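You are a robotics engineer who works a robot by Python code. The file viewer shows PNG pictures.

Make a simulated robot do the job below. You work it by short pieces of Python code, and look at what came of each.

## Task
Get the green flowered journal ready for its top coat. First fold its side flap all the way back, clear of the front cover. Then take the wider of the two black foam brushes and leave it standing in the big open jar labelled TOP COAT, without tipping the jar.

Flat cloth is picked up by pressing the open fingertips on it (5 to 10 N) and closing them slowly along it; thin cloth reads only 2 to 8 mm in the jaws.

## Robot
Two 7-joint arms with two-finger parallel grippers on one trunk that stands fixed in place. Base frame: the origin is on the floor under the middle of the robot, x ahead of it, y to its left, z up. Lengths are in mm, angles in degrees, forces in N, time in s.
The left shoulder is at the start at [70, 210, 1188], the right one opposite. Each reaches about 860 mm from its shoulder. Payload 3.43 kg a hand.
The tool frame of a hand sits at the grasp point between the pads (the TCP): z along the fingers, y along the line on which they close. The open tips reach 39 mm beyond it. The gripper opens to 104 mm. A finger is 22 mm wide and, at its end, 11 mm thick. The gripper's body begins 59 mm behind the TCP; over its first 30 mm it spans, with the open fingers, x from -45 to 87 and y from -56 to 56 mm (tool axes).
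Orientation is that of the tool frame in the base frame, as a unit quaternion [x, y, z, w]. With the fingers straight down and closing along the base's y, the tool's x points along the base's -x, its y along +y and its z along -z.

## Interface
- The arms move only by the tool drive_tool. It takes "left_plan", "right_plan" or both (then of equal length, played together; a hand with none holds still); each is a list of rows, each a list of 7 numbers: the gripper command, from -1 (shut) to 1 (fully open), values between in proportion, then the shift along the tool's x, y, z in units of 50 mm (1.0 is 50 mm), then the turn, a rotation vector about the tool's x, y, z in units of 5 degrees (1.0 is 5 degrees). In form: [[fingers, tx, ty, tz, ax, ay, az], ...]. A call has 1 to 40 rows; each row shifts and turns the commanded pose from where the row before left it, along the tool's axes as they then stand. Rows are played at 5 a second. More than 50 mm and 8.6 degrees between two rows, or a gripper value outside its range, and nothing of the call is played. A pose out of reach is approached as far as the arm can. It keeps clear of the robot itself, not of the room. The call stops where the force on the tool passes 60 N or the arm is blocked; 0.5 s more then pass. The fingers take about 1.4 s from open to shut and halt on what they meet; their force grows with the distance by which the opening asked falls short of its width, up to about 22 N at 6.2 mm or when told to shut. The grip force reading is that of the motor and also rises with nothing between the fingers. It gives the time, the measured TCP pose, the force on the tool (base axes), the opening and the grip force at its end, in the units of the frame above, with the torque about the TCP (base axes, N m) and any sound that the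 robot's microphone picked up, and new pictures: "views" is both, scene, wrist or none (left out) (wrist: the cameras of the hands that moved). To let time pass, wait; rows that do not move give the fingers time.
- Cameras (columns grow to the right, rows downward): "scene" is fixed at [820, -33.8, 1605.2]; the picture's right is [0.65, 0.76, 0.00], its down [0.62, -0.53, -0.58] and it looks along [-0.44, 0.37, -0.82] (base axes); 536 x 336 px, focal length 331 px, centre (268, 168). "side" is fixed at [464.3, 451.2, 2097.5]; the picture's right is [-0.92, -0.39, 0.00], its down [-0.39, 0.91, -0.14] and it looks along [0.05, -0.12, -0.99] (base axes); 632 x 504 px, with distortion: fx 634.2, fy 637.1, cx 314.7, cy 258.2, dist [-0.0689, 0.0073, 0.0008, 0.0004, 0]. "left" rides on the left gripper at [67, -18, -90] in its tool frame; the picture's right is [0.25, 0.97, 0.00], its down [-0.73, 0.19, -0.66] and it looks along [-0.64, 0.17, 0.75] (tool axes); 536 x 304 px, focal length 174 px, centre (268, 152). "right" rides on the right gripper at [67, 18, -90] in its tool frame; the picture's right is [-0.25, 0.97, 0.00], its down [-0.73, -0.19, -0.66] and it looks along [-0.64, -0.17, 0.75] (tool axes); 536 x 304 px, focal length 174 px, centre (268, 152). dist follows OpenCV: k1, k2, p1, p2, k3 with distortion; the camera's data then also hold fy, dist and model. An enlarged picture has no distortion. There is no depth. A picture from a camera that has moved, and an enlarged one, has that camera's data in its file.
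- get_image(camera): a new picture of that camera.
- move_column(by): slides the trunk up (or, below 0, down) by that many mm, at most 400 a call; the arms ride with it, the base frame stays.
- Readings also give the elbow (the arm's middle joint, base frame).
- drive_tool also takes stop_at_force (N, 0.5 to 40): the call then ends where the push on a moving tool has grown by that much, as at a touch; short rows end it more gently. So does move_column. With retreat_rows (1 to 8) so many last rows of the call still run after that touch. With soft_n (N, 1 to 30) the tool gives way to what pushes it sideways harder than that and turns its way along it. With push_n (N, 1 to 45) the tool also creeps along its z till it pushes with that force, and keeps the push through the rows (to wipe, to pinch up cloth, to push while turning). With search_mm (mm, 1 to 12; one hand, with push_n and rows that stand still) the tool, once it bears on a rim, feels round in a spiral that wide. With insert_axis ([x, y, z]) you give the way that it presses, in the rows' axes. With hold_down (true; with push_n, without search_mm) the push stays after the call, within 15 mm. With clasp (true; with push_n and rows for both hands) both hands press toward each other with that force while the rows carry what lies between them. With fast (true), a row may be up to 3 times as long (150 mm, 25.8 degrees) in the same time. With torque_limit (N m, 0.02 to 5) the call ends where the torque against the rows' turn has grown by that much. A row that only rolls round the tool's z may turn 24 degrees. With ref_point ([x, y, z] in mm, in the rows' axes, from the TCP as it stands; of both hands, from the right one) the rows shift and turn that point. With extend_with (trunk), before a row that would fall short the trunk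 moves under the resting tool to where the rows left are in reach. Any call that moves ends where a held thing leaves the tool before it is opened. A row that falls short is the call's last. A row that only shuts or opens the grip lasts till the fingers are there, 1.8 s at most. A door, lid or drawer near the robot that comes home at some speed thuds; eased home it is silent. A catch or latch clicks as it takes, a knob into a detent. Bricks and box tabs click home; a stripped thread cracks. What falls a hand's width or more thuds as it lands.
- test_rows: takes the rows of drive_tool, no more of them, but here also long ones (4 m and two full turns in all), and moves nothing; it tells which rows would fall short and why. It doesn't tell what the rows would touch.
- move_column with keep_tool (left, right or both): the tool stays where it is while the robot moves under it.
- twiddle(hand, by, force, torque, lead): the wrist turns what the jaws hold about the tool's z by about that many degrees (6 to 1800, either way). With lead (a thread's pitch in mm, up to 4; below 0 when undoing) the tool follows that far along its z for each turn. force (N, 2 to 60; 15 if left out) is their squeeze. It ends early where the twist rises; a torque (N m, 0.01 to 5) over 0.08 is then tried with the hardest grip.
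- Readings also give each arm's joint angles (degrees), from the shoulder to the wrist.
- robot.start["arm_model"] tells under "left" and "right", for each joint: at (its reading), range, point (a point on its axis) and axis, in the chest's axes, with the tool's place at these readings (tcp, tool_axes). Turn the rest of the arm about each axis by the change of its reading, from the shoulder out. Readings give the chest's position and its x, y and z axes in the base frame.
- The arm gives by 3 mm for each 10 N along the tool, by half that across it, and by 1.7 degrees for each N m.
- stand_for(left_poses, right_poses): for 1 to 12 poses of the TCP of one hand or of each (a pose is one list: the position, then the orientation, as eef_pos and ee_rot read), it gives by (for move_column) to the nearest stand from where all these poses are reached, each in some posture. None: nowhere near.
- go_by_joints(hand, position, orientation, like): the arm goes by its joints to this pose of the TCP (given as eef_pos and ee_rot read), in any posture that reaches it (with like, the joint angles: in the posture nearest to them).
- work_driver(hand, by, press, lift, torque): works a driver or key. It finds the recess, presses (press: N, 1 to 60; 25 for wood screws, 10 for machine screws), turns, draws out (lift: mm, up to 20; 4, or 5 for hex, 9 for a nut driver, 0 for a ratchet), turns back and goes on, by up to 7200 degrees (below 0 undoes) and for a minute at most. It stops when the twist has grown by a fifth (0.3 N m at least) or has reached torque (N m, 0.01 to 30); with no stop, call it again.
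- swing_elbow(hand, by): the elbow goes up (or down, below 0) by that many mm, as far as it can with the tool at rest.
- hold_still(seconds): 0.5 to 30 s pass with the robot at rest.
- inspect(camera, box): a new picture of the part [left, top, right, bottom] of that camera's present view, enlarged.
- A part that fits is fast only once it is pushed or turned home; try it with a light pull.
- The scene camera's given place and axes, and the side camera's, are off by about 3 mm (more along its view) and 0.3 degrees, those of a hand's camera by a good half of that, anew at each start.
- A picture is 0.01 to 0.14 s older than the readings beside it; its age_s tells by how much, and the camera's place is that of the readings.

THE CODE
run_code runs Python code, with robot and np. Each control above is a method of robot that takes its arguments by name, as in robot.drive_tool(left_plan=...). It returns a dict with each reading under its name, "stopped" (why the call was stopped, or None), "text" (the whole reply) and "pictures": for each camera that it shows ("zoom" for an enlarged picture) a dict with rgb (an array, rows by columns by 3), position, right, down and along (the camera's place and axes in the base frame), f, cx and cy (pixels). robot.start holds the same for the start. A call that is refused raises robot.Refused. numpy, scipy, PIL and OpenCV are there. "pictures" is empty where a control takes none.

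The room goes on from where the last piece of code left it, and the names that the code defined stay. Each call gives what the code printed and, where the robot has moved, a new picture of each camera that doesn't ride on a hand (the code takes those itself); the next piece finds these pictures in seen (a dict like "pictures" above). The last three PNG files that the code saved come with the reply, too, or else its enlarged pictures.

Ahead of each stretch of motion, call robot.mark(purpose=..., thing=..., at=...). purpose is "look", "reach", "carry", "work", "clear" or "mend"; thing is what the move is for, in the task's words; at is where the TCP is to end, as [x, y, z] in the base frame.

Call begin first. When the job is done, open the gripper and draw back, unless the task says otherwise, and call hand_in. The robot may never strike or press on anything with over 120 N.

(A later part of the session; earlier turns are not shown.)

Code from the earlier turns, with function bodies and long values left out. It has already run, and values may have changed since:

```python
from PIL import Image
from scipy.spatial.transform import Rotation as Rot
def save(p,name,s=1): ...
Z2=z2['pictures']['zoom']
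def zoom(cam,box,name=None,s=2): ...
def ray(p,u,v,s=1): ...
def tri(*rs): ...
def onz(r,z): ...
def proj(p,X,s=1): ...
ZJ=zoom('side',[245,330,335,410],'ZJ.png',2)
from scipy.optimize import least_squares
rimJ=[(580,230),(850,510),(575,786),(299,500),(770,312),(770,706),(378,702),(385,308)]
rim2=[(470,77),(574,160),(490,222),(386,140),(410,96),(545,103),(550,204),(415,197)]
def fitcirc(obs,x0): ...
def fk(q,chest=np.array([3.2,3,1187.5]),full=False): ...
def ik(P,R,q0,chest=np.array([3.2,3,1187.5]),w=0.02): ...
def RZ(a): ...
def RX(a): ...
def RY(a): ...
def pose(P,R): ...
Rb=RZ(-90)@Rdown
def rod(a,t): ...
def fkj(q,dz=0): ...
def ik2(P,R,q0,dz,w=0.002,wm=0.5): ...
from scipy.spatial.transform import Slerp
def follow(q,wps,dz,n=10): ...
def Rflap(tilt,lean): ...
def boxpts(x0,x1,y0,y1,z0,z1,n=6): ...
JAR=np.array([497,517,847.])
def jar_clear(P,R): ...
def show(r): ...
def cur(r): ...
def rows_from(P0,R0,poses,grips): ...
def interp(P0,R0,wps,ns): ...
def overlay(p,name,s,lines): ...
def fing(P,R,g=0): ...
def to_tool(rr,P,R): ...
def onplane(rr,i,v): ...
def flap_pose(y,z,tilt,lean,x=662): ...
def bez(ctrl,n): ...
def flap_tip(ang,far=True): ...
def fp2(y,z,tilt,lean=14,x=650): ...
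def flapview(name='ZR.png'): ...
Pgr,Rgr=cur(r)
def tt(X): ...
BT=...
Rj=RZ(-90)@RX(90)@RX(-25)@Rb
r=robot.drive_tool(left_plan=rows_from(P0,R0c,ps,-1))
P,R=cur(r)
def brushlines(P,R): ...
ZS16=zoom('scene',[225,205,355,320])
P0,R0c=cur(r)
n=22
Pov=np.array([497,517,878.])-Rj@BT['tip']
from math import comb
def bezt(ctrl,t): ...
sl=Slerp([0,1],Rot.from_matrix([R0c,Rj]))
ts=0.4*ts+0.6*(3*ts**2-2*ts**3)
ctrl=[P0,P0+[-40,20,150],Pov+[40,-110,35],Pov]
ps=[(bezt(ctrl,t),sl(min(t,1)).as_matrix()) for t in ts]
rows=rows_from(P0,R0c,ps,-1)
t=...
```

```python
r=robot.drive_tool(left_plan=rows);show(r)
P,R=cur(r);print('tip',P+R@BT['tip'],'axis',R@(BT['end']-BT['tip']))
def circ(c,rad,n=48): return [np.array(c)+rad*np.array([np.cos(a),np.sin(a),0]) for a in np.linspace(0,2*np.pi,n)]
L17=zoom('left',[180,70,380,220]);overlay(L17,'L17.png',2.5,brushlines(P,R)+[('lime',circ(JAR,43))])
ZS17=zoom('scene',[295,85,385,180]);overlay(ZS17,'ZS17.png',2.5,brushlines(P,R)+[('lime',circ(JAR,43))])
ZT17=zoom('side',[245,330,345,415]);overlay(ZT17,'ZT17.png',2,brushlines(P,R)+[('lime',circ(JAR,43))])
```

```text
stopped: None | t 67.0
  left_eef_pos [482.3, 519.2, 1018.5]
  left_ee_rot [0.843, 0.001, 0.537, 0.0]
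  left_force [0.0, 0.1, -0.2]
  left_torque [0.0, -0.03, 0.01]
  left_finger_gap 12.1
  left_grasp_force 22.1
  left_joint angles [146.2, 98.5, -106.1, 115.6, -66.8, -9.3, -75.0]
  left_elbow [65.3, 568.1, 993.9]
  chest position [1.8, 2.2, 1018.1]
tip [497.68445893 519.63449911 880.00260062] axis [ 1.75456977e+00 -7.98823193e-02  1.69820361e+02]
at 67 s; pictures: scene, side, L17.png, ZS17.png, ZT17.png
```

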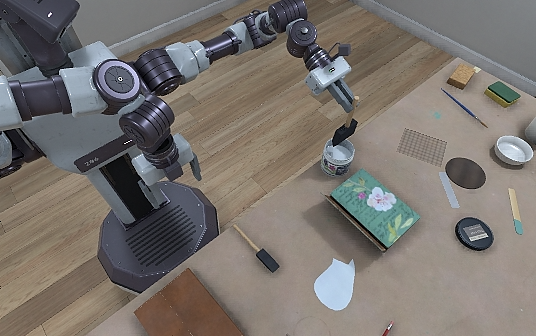

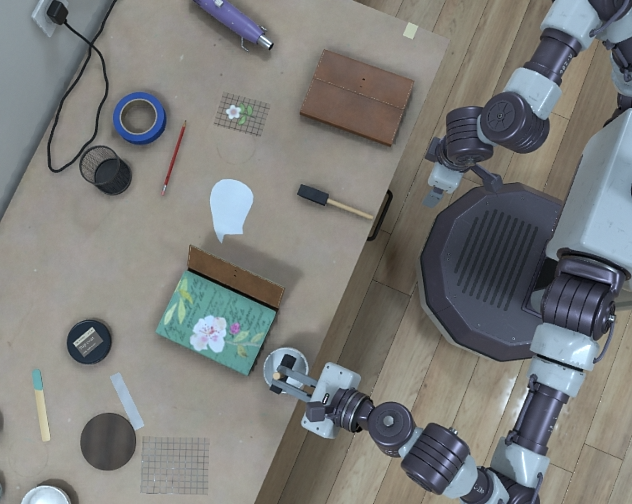

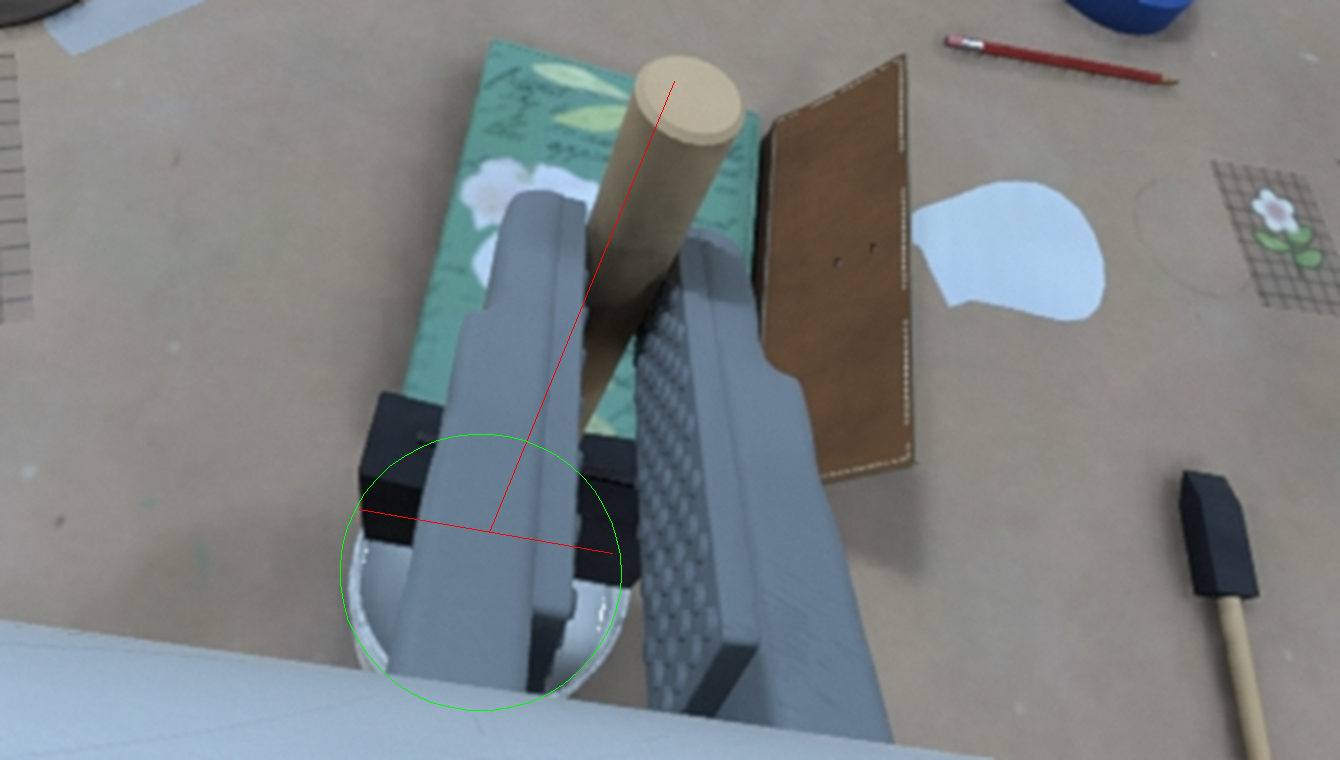

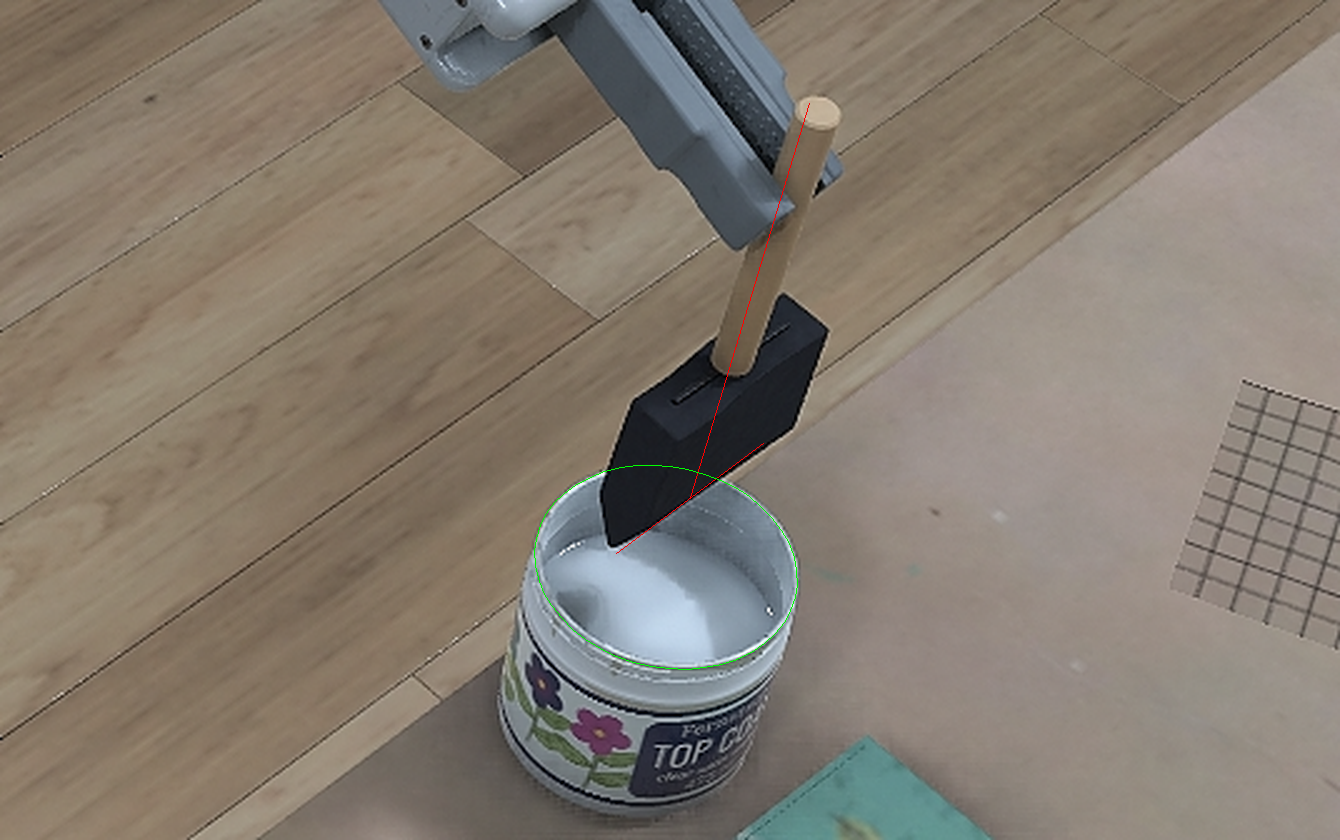

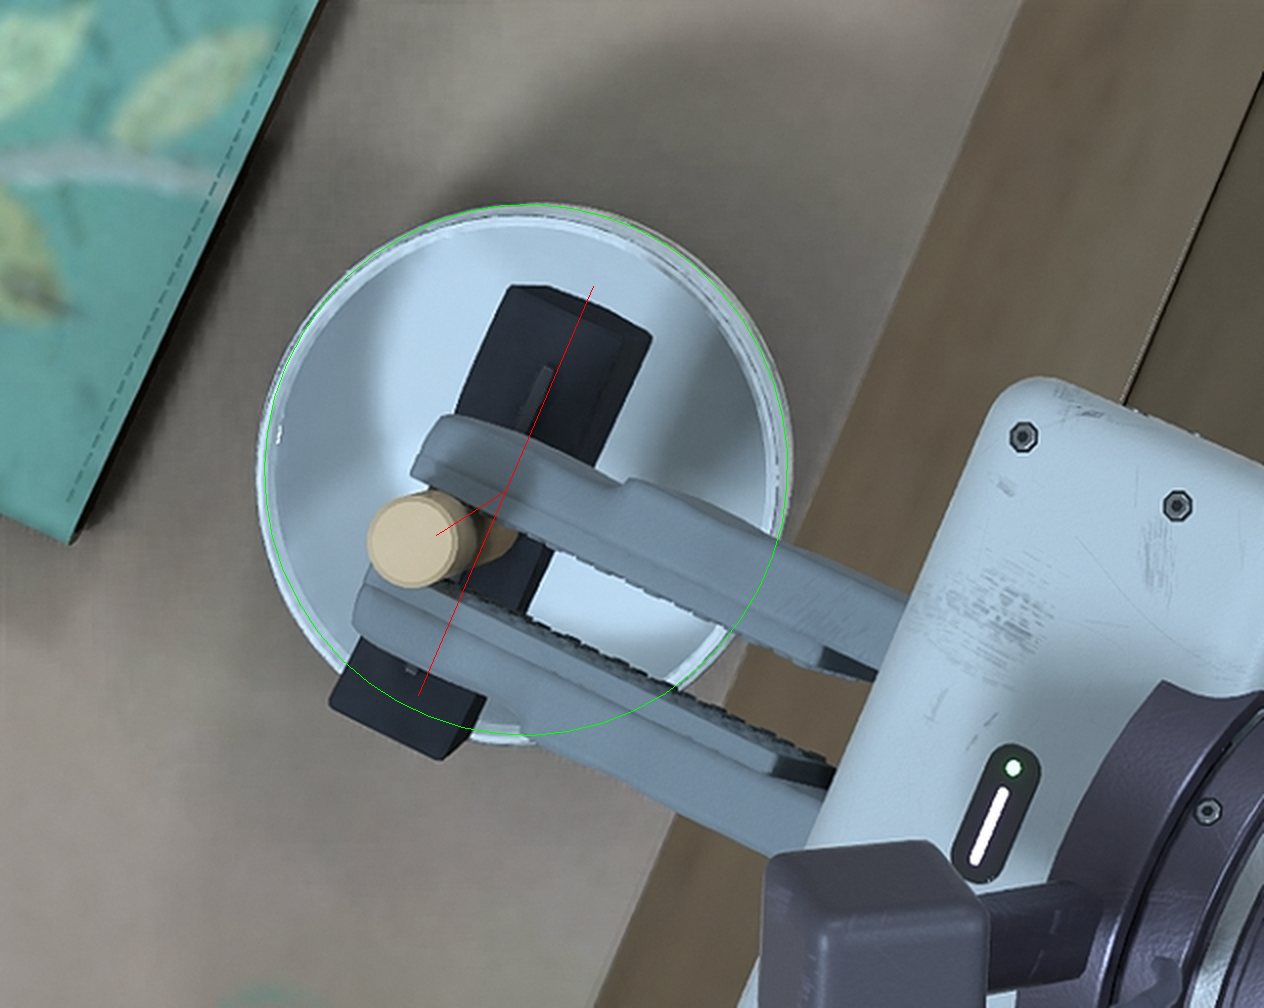

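```python
cs=[]
for n_,a_,b_ in [('+x+y',(329,705),(829,331)),('-x+y',(441,759),(783,293)),('+x-y',(509,289),(680,440)),('-x-y',(620,340),(632,400))]:
    X,e=tri(ray(ZT17,*a_,2),ray(ZS17,*b_,2.5));cs.append(onz(ray(ZT17,*a_,2),X[2]));print(n_,X,e,cs[-1])
print('head top centre (side ray)',np.mean(cs,0))
X,e=tri(ray(ZT17,652,337,2),ray(ZS17,600,495,2.5));print('bevel',X,e,onz(ray(ZT17,652,337,2),X[2]))
X,e=tri(ray(ZT17,412,541,2),ray(ZS17,818,113,2.5));print('end',X,e,onz(ray(ZT17,412,541,2),X[2]))
print('tip corner on x=498.5',onplane(ray(ZS17,612,547,2.5),0,498))
inner=[(580,240),(838,510),(575,773),(311,500),(762,322),(760,697),(388,693),(393,317)]
def fit_z(p,s,pts,z):
    X=np.array([onz(ray(p,u,v,s),z) for u,v in pts])
    s_=least_squares(lambda c:np.hypot(X[:,0]-c[0],X[:,1]-c[1])-c[2],[497,517,40]);return s_.x.round(1),s_.fun.round(1)
print('jar in side cam',fit_z(ZJ,2,rimJ,846.5),fit_z(ZJ,2,inner,846.5))
print('jar in scene cam',fit_z(Z2,2.5,rim2,846.5))
print('wrist: rim',[onz(ray(L17,u,v,2.5),847) for u,v in [(349,585),(629,595),(356,650),(575,690)]])
print('wrist: head',[onz(ray(L17,u,v,2.5),z) for u,v,z in [(381,392,942),(359,470,942),(365,539,900),(630,587,900)]])
```

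```text
+x+y [507.5 555.9 940.4] [0.5, 0.5] [507.9 556.2 940.4]
-x+y [488.5 556.4 941.7] [0.7, 0.7] [489.1 556.8 941.7]
+x-y [507.5 488.1 940.3] [0.4, 0.4] [507.8 488.3 940.3]
-x-y [488.4 488.2 941.7] [0.9, 0.9] [489.1 488.7 941.7]
head top centre (side ray) [498.475 522.5   941.025]
bevel [485.3 487.5 895. ] [0.4, 0.4] [485.6 487.7 895. ]
end [ 502.1  521.5 1046.8] [0.3, 0.3] [ 502.3  521.7 1046.8]
tip corner on x=498.5 [498.  480.8 886.4]
jar in side cam (array([497.6, 518.7,  42.5]), array([-0.1,  0. , -0.1,  0.2, -0.1,  0.2, -0.2,  0. ])) (array([497.7, 518.6,  40.6]), array([ 0.2,  0.1, -0.1,  0.2, -0.3,  0.2, -0.2, -0.1]))
jar in scene cam (array([496.2, 517.4,  43.7]), array([-0.1,  0.2, -0.4,  0.2, -0.4,  0.4, -0.3,  0.6]))
wrist: rim [array([484.2, 555.5, 847. ]), array([494.8, 471. , 847. ]), array([466.2, 549.5, 847. ]), array([463.9, 484.6, 847. ])]
wrist: head [array([505.7, 550.8, 942. ]), array([488.1, 551.4, 942. ]), array([485.1, 550.2, 900. ]), array([484.1, 483.5, 900. ])]
at 67 s; pictures: none, as the robot has not moved
```

```python
P17,R17=cur(r)
HC=[R17.T@(c-P17) for c in cs]
P0,R0c=cur(r)
ps=interp(P0,R0c,[(P0+[1.5,-3.7,-18],R0c),(P0+[2,-3.7,-44],R0c)],[2,3])
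r=robot.drive_tool(left_plan=rows_from(P0,R0c,ps,-1),stop_at_force=2);show(r)
P,R=cur(r)
def headlines(P,R): return [('red',[P+R@HC[i] for i in [0,1,3,2,0]])]
ZS18=zoom('scene',[300,100,380,182]);overlay(ZS18,'ZS18.png',2.5,headlines(P,R))
ZT18=zoom('side',[245,330,345,415]);overlay(ZT18,'ZT18.png',2,headlines(P,R))
print('head top centre',P+R@np.mean(HC,0))
```

```text
stopped: None | t 69.5
  left_eef_pos [483.7, 512.2, 973.7]
  left_ee_rot [0.843, 0.001, 0.537, 0.0]
  left_force [0.1, 0.2, -0.9]
  left_torque [-0.02, 0.0, 0.02]
  left_finger_gap 12.1
  left_grasp_force 21.9
  left_joint angles [141.8, 102.4, -109.9, 118.5, -59.2, -12.5, -77.8]
  left_elbow [48.7, 563.1, 974.2]
  chest position [1.8, 2.2, 1018.1]
head top centre [499.875 515.5   896.225]
at 70 s; pictures: scene, side, ZS18.png, ZT18.png
```

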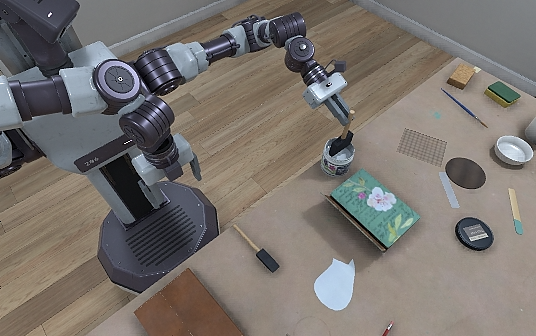

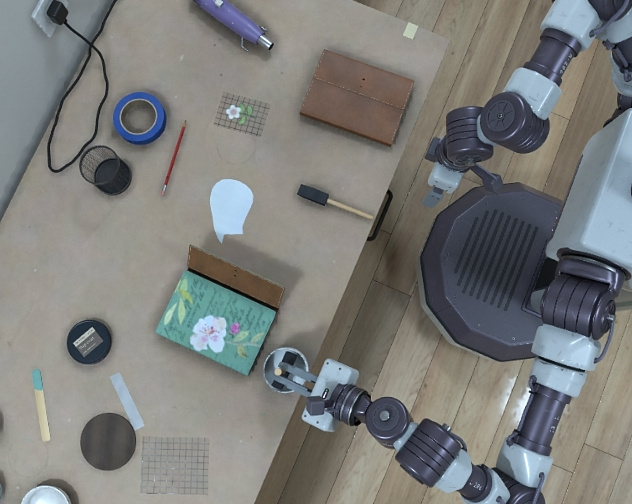

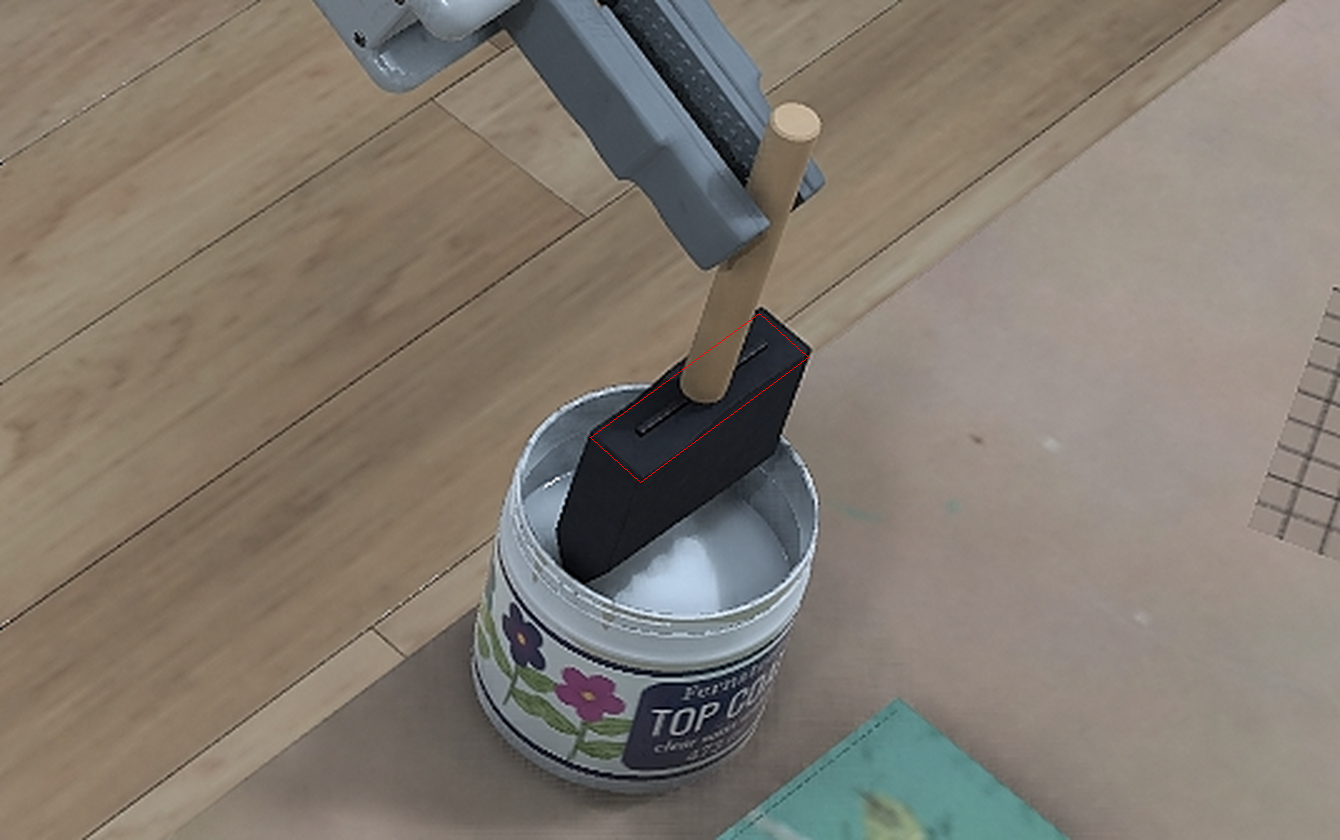

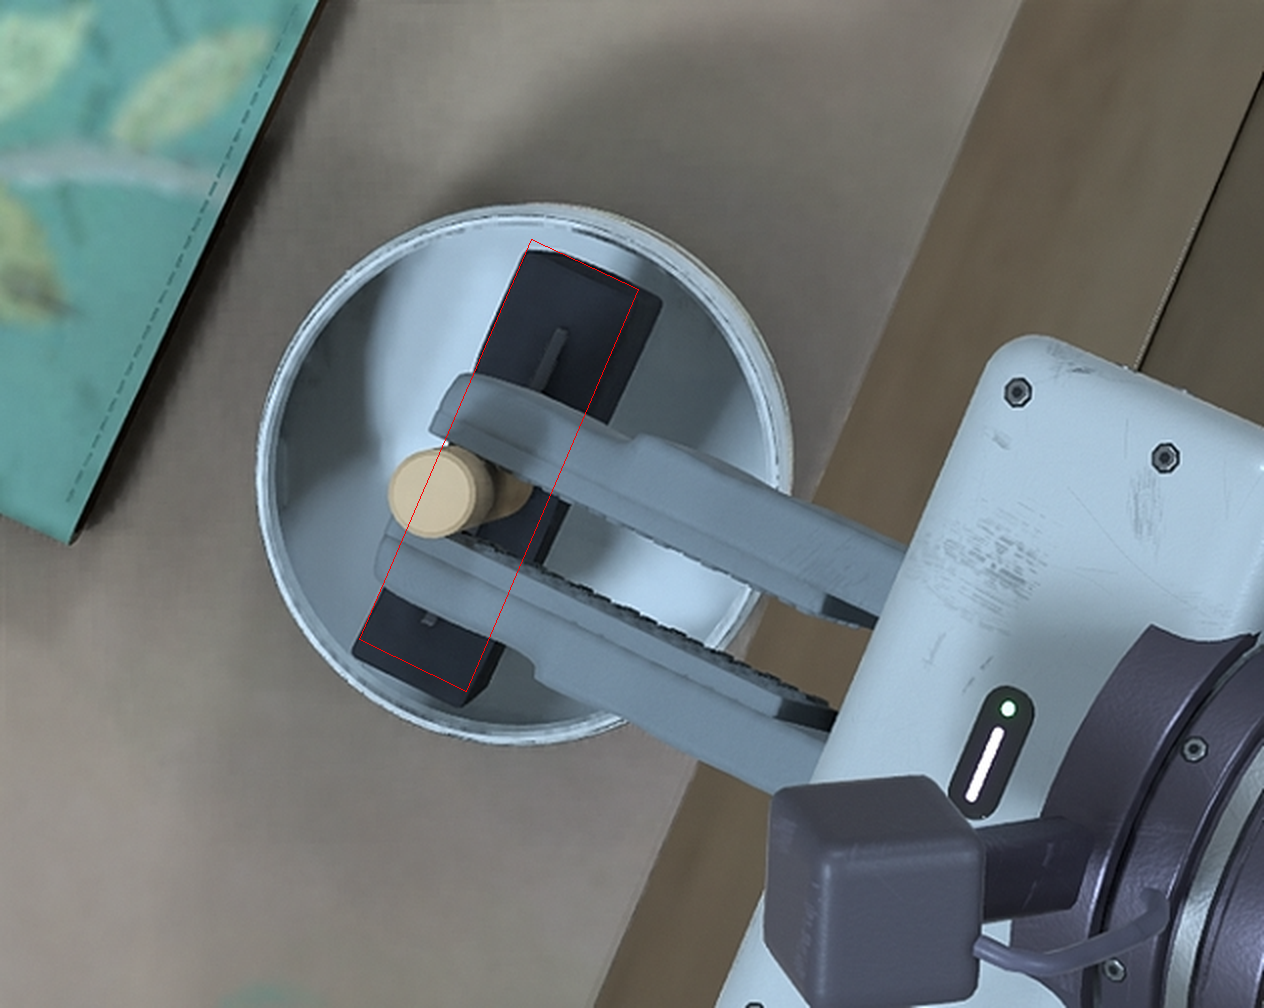

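```python
P0,R0c=cur(r)
ps=interp(P0,R0c,[(P0+[0.5,0.7,-30],R0c),(P0+[2,0.7,-60],R0c),(P0+[2.5,0.7,-74],R0c)],[3,3,7])
r=robot.drive_tool(left_plan=rows_from(P0,R0c,ps,-1),stop_at_force=2);show(r)
P,R=cur(r)
ZS19=zoom('scene',[300,105,380,187]);overlay(ZS19,'ZS19.png',2.5,headlines(P,R))
ZT19=zoom('side',[245,330,345,415]);overlay(ZT19,'ZT19.png',2,headlines(P,R))
print('head top centre',P+R@np.mean(HC,0),'tip',P+R@BT['tip'])
```

```text
stopped: None | t 73.7
  left_eef_pos [486.2, 513.8, 898.9]
  left_ee_rot [0.843, 0.001, 0.537, 0.001]
  left_force [0.3, 0.5, 1.6]
  left_torque [-0.02, -0.02, 0.01]
  left_finger_gap 12.1
  left_grasp_force 21.8
  left_joint angles [139.8, 108.1, -122.3, 118.9, -45.1, -16.3, -87.4]
  left_elbow [27.9, 556.3, 942.1]
  chest position [2.6, 3.2, 1018.1]
head top centre [502.37862315 516.95185336 821.41958813] tip [501.58506878 513.98422332 760.40210933]
at 74 s; pictures: scene, side, ZS19.png, ZT19.png
```

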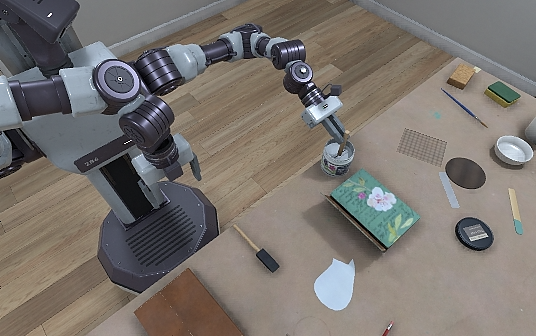

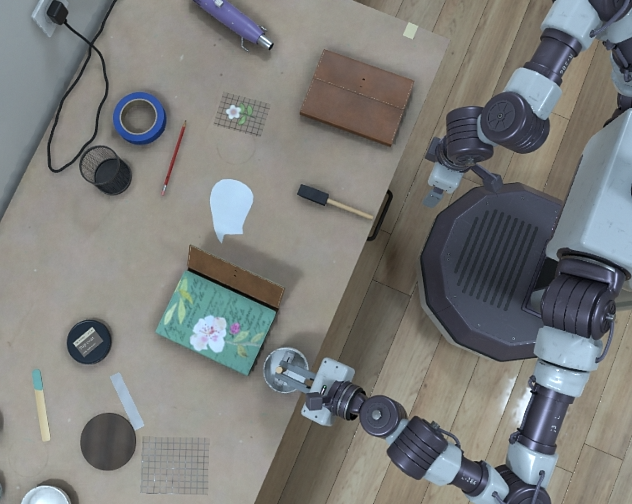

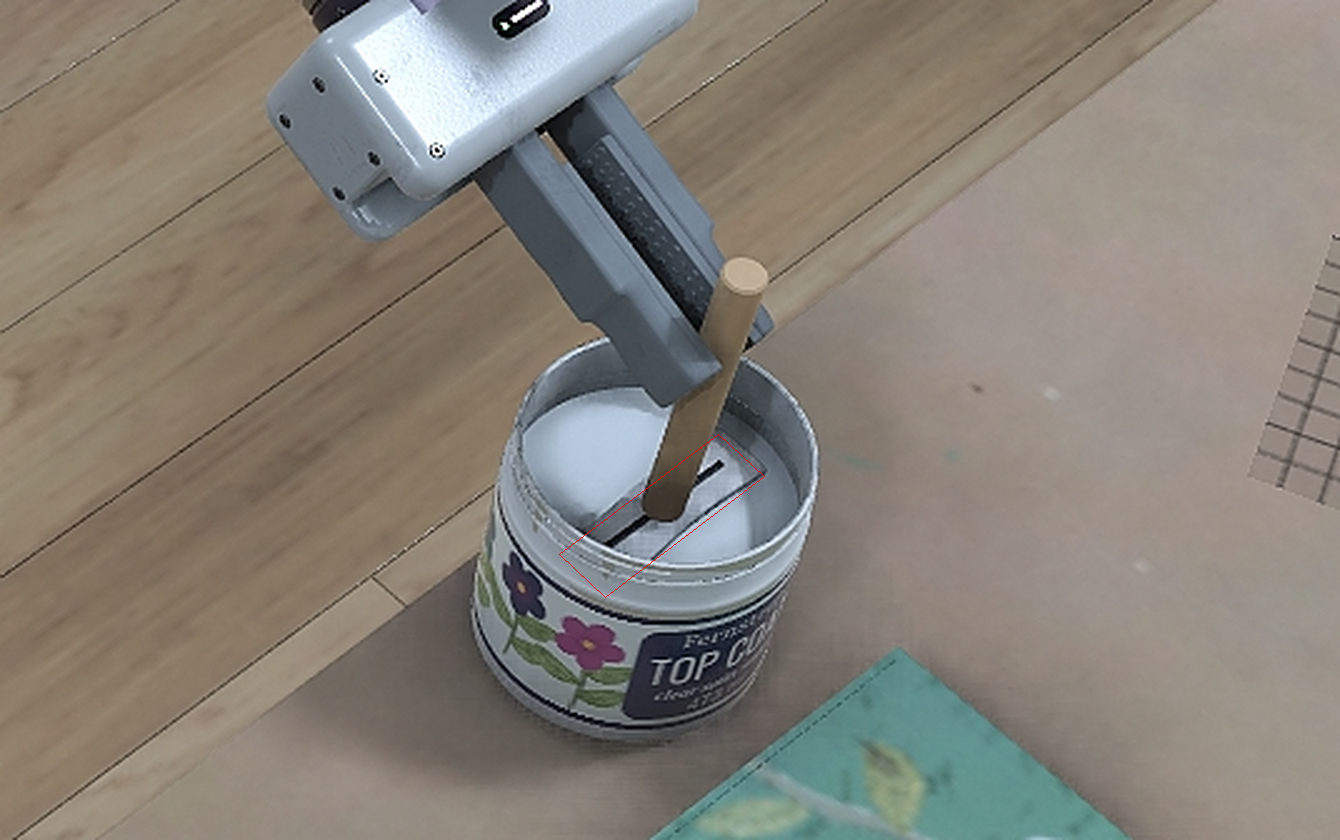

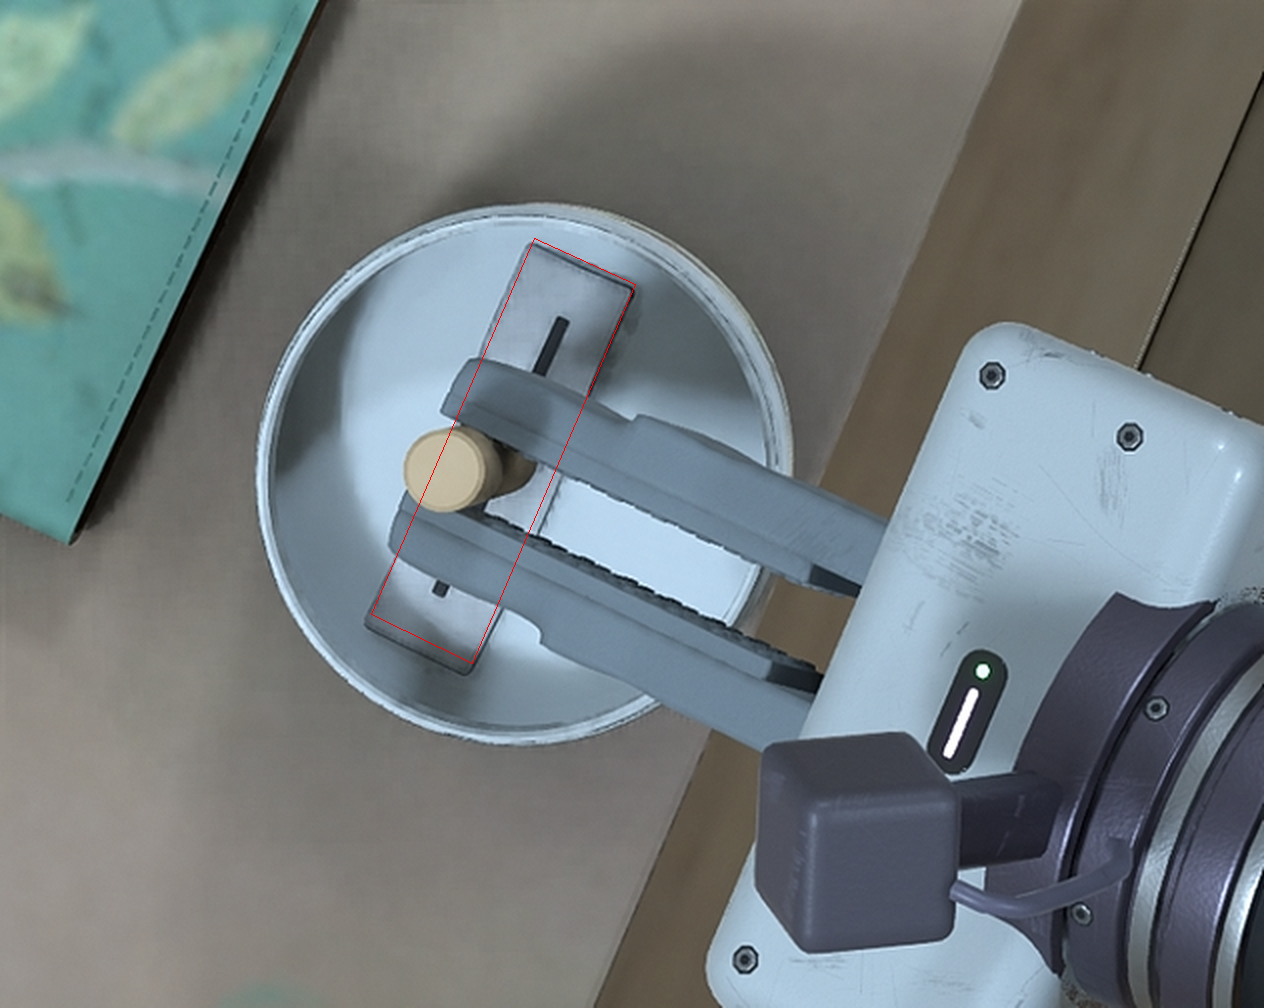

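```python
P0,R0c=cur(r)
Pe=P0+[-105,0,85]
robot.mark(purpose='clear',thing='wider black foam brush',at=[float(v) for v in Pe.round()])
pts=bez([P0,P0-50*R0c[:,2],Pe],6)
rows=[[-0.15,0,0,0,0,0,0]]+rows_from(P0,R0c,[(p,R0c) for p in pts],1)
t=robot.test_rows(left_plan=rows);print(t['text'])
if 'every row' in t['text']:
    r=robot.drive_tool(left_plan=rows);show(r);print(r['text'][-250:])
ZS20=zoom('scene',[295,115,435,262],'ZS20.png',2.5)
ZT20=zoom('side',[140,235,330,410],'ZT20.png',2)
L20=robot.get_image(camera='left')['pictures']['left'];save(L20,'L20.png',2)
```

```text
every row is in reach
stopped: None | t 76.2
  left_eef_pos [384.2, 515.5, 982.5]
  left_ee_rot [0.846, 0.001, 0.534, 0.0]
  left_force [0.0, -0.4, -0.2]
  left_torque [-0.01, -0.04, -0.02]
  left_finger_gap 104.1
  left_grasp_force 0.1
  left_joint angles [131.0, 114.1, -83.8, 129.5, -72.0, -2.5, -74.5]
  left_elbow [-21.8, 545.4, 943.7]
  chest position [3.1, 2.1, 1017.5]
 [297.5, -175.6, 1292.1]
left joints allow a turn about the tool's z of: [90.0, -240.0]
trunk travel left (down, up): [-513.0, 427.0]
chest position: [3.1, 2.1, 1017.5]
chest axes: [[1.0, -0.0001, -0.0023], [0.0, 1.0, -0.0027], [0.0023, 0.0027, 1.0]]
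at 76 s; pictures: scene, side, ZS20.png, ZT20.png, L20.png
```

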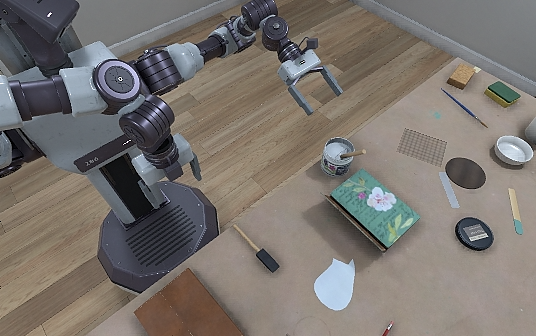

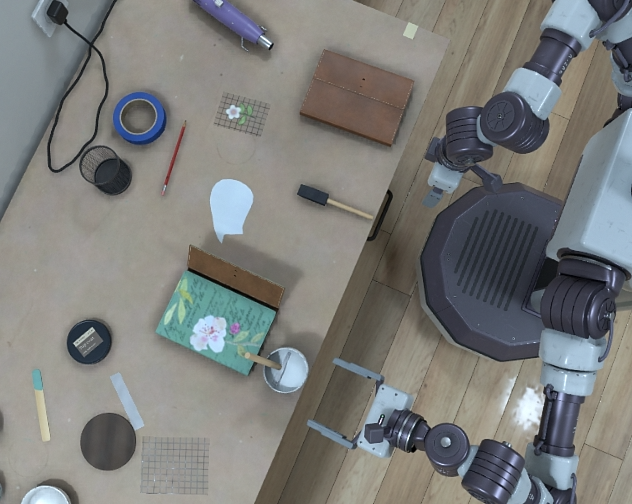

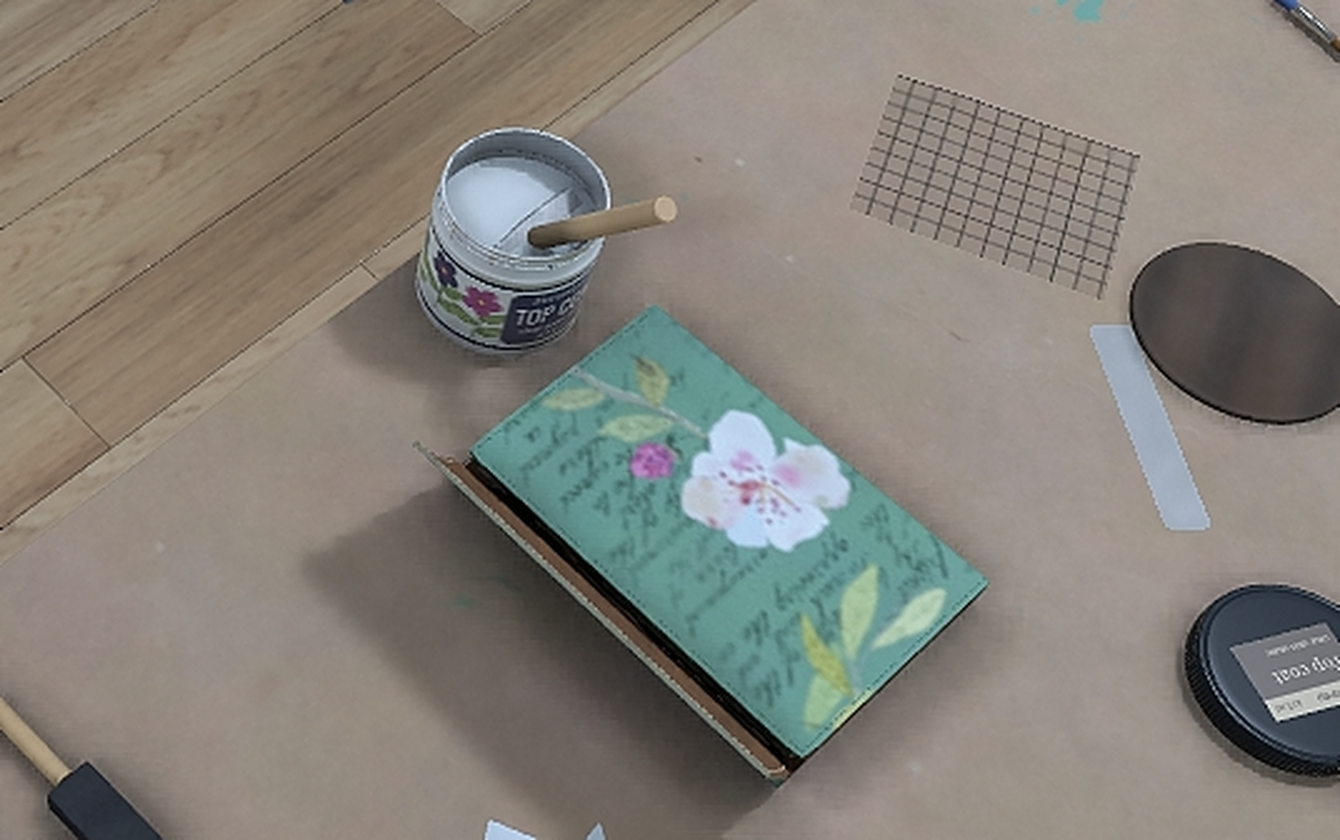

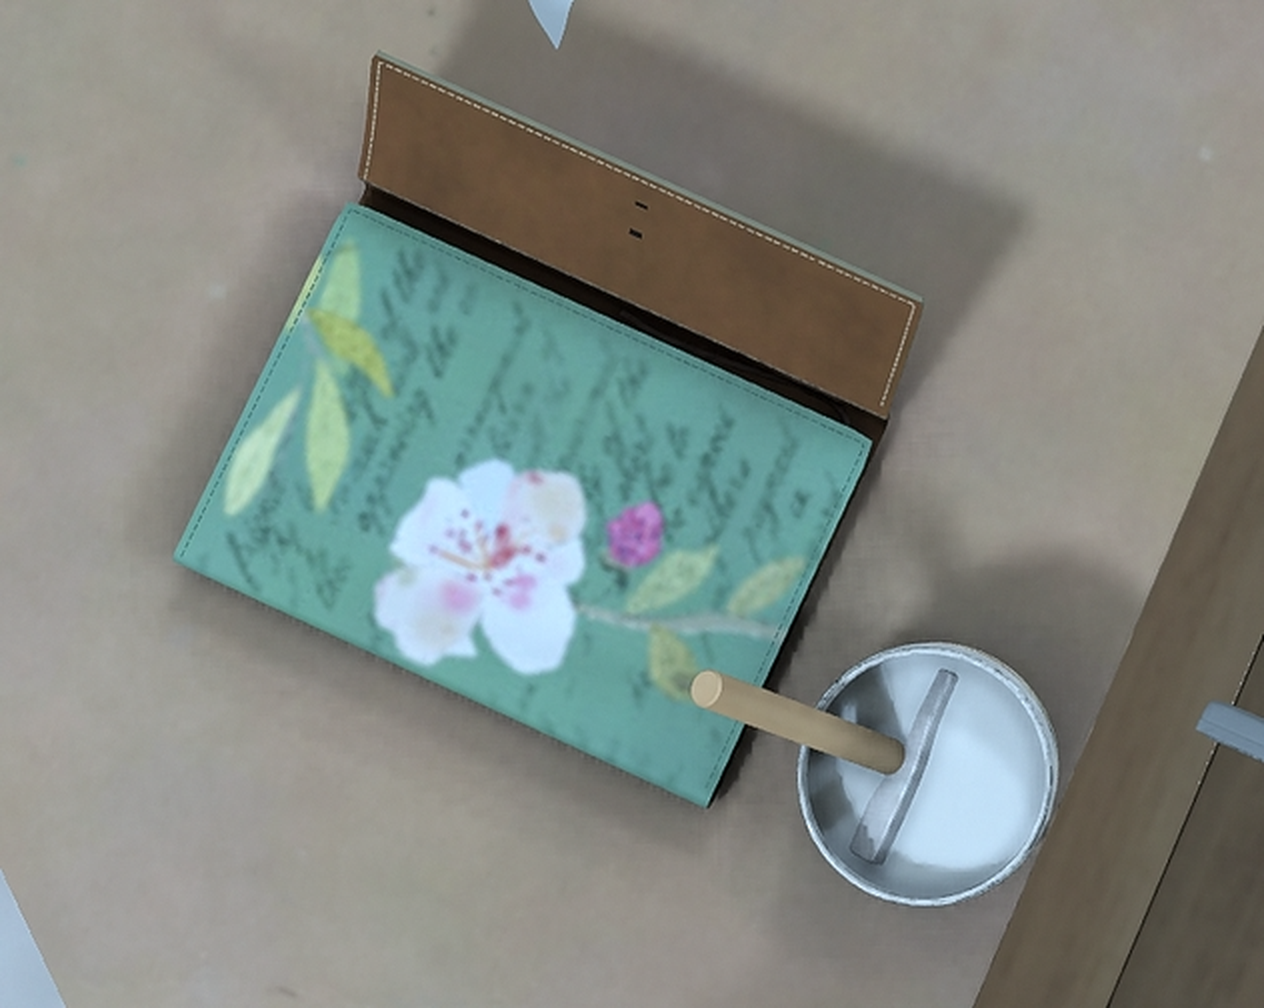

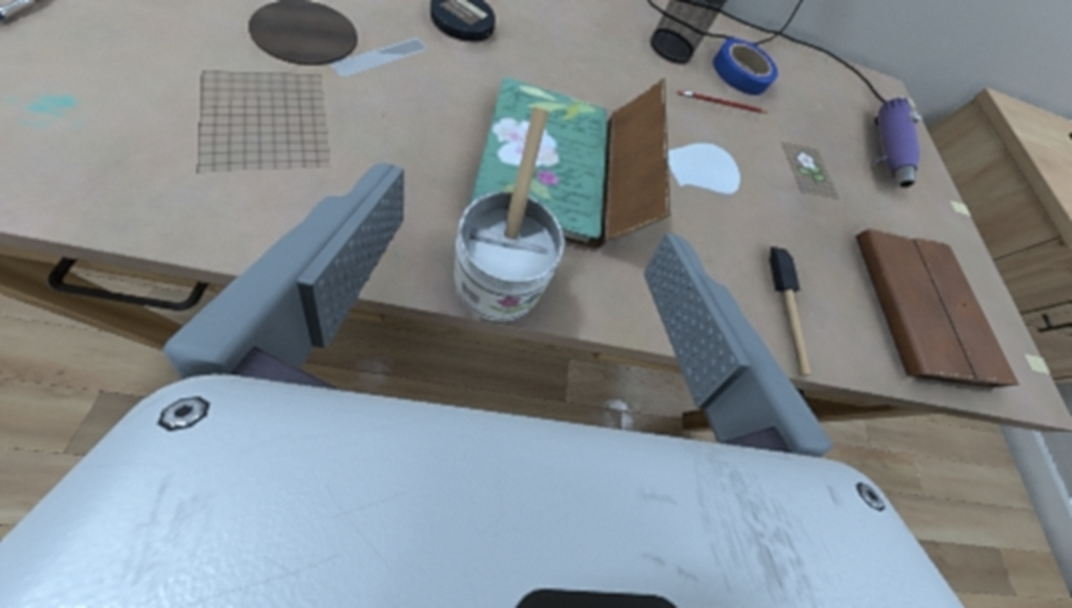

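```python
E,e=tri(ray(ZT20,706,690,2),ray(ZS20,666,209,2.5));Rt,e2=tri(ray(ZT20,890,756,2),ray(ZS20,539,237,2.5))
d=E-Rt;print(E,e,Rt,e2,np.linalg.norm(d),'tilt',np.degrees(np.arccos(d[2]/np.linalg.norm(d))),'tip',Rt-61*d/np.linalg.norm(d))
r=robot.hold_still(seconds=3)
ZT21=zoom('side',[140,235,330,410],'ZT21.png',2)
ZS21=zoom('scene',[305,125,385,185],'ZS21.png',2.5)
a=robot.start['pictures']['side']['rgb'].astype(float);b=robot.get_image(camera='side')['pictures']['side']['rgb'].astype(float)
Image.fromarray(np.clip(np.abs(a-b)*3,0,255).astype(np.uint8)).resize((1264,1008)).save('diff.png')
```

```text
[571.8 518.1 905.8] [0.6, 0.6] [511.8 518.3 823.9] [0.5, 0.5] 101.52659750035943 tilt 36.226684112844396 tip [475.75033331 518.42016556 774.69220497]
at 79 s; pictures: scene, side, ZT21.png, ZS21.png, diff.png
```

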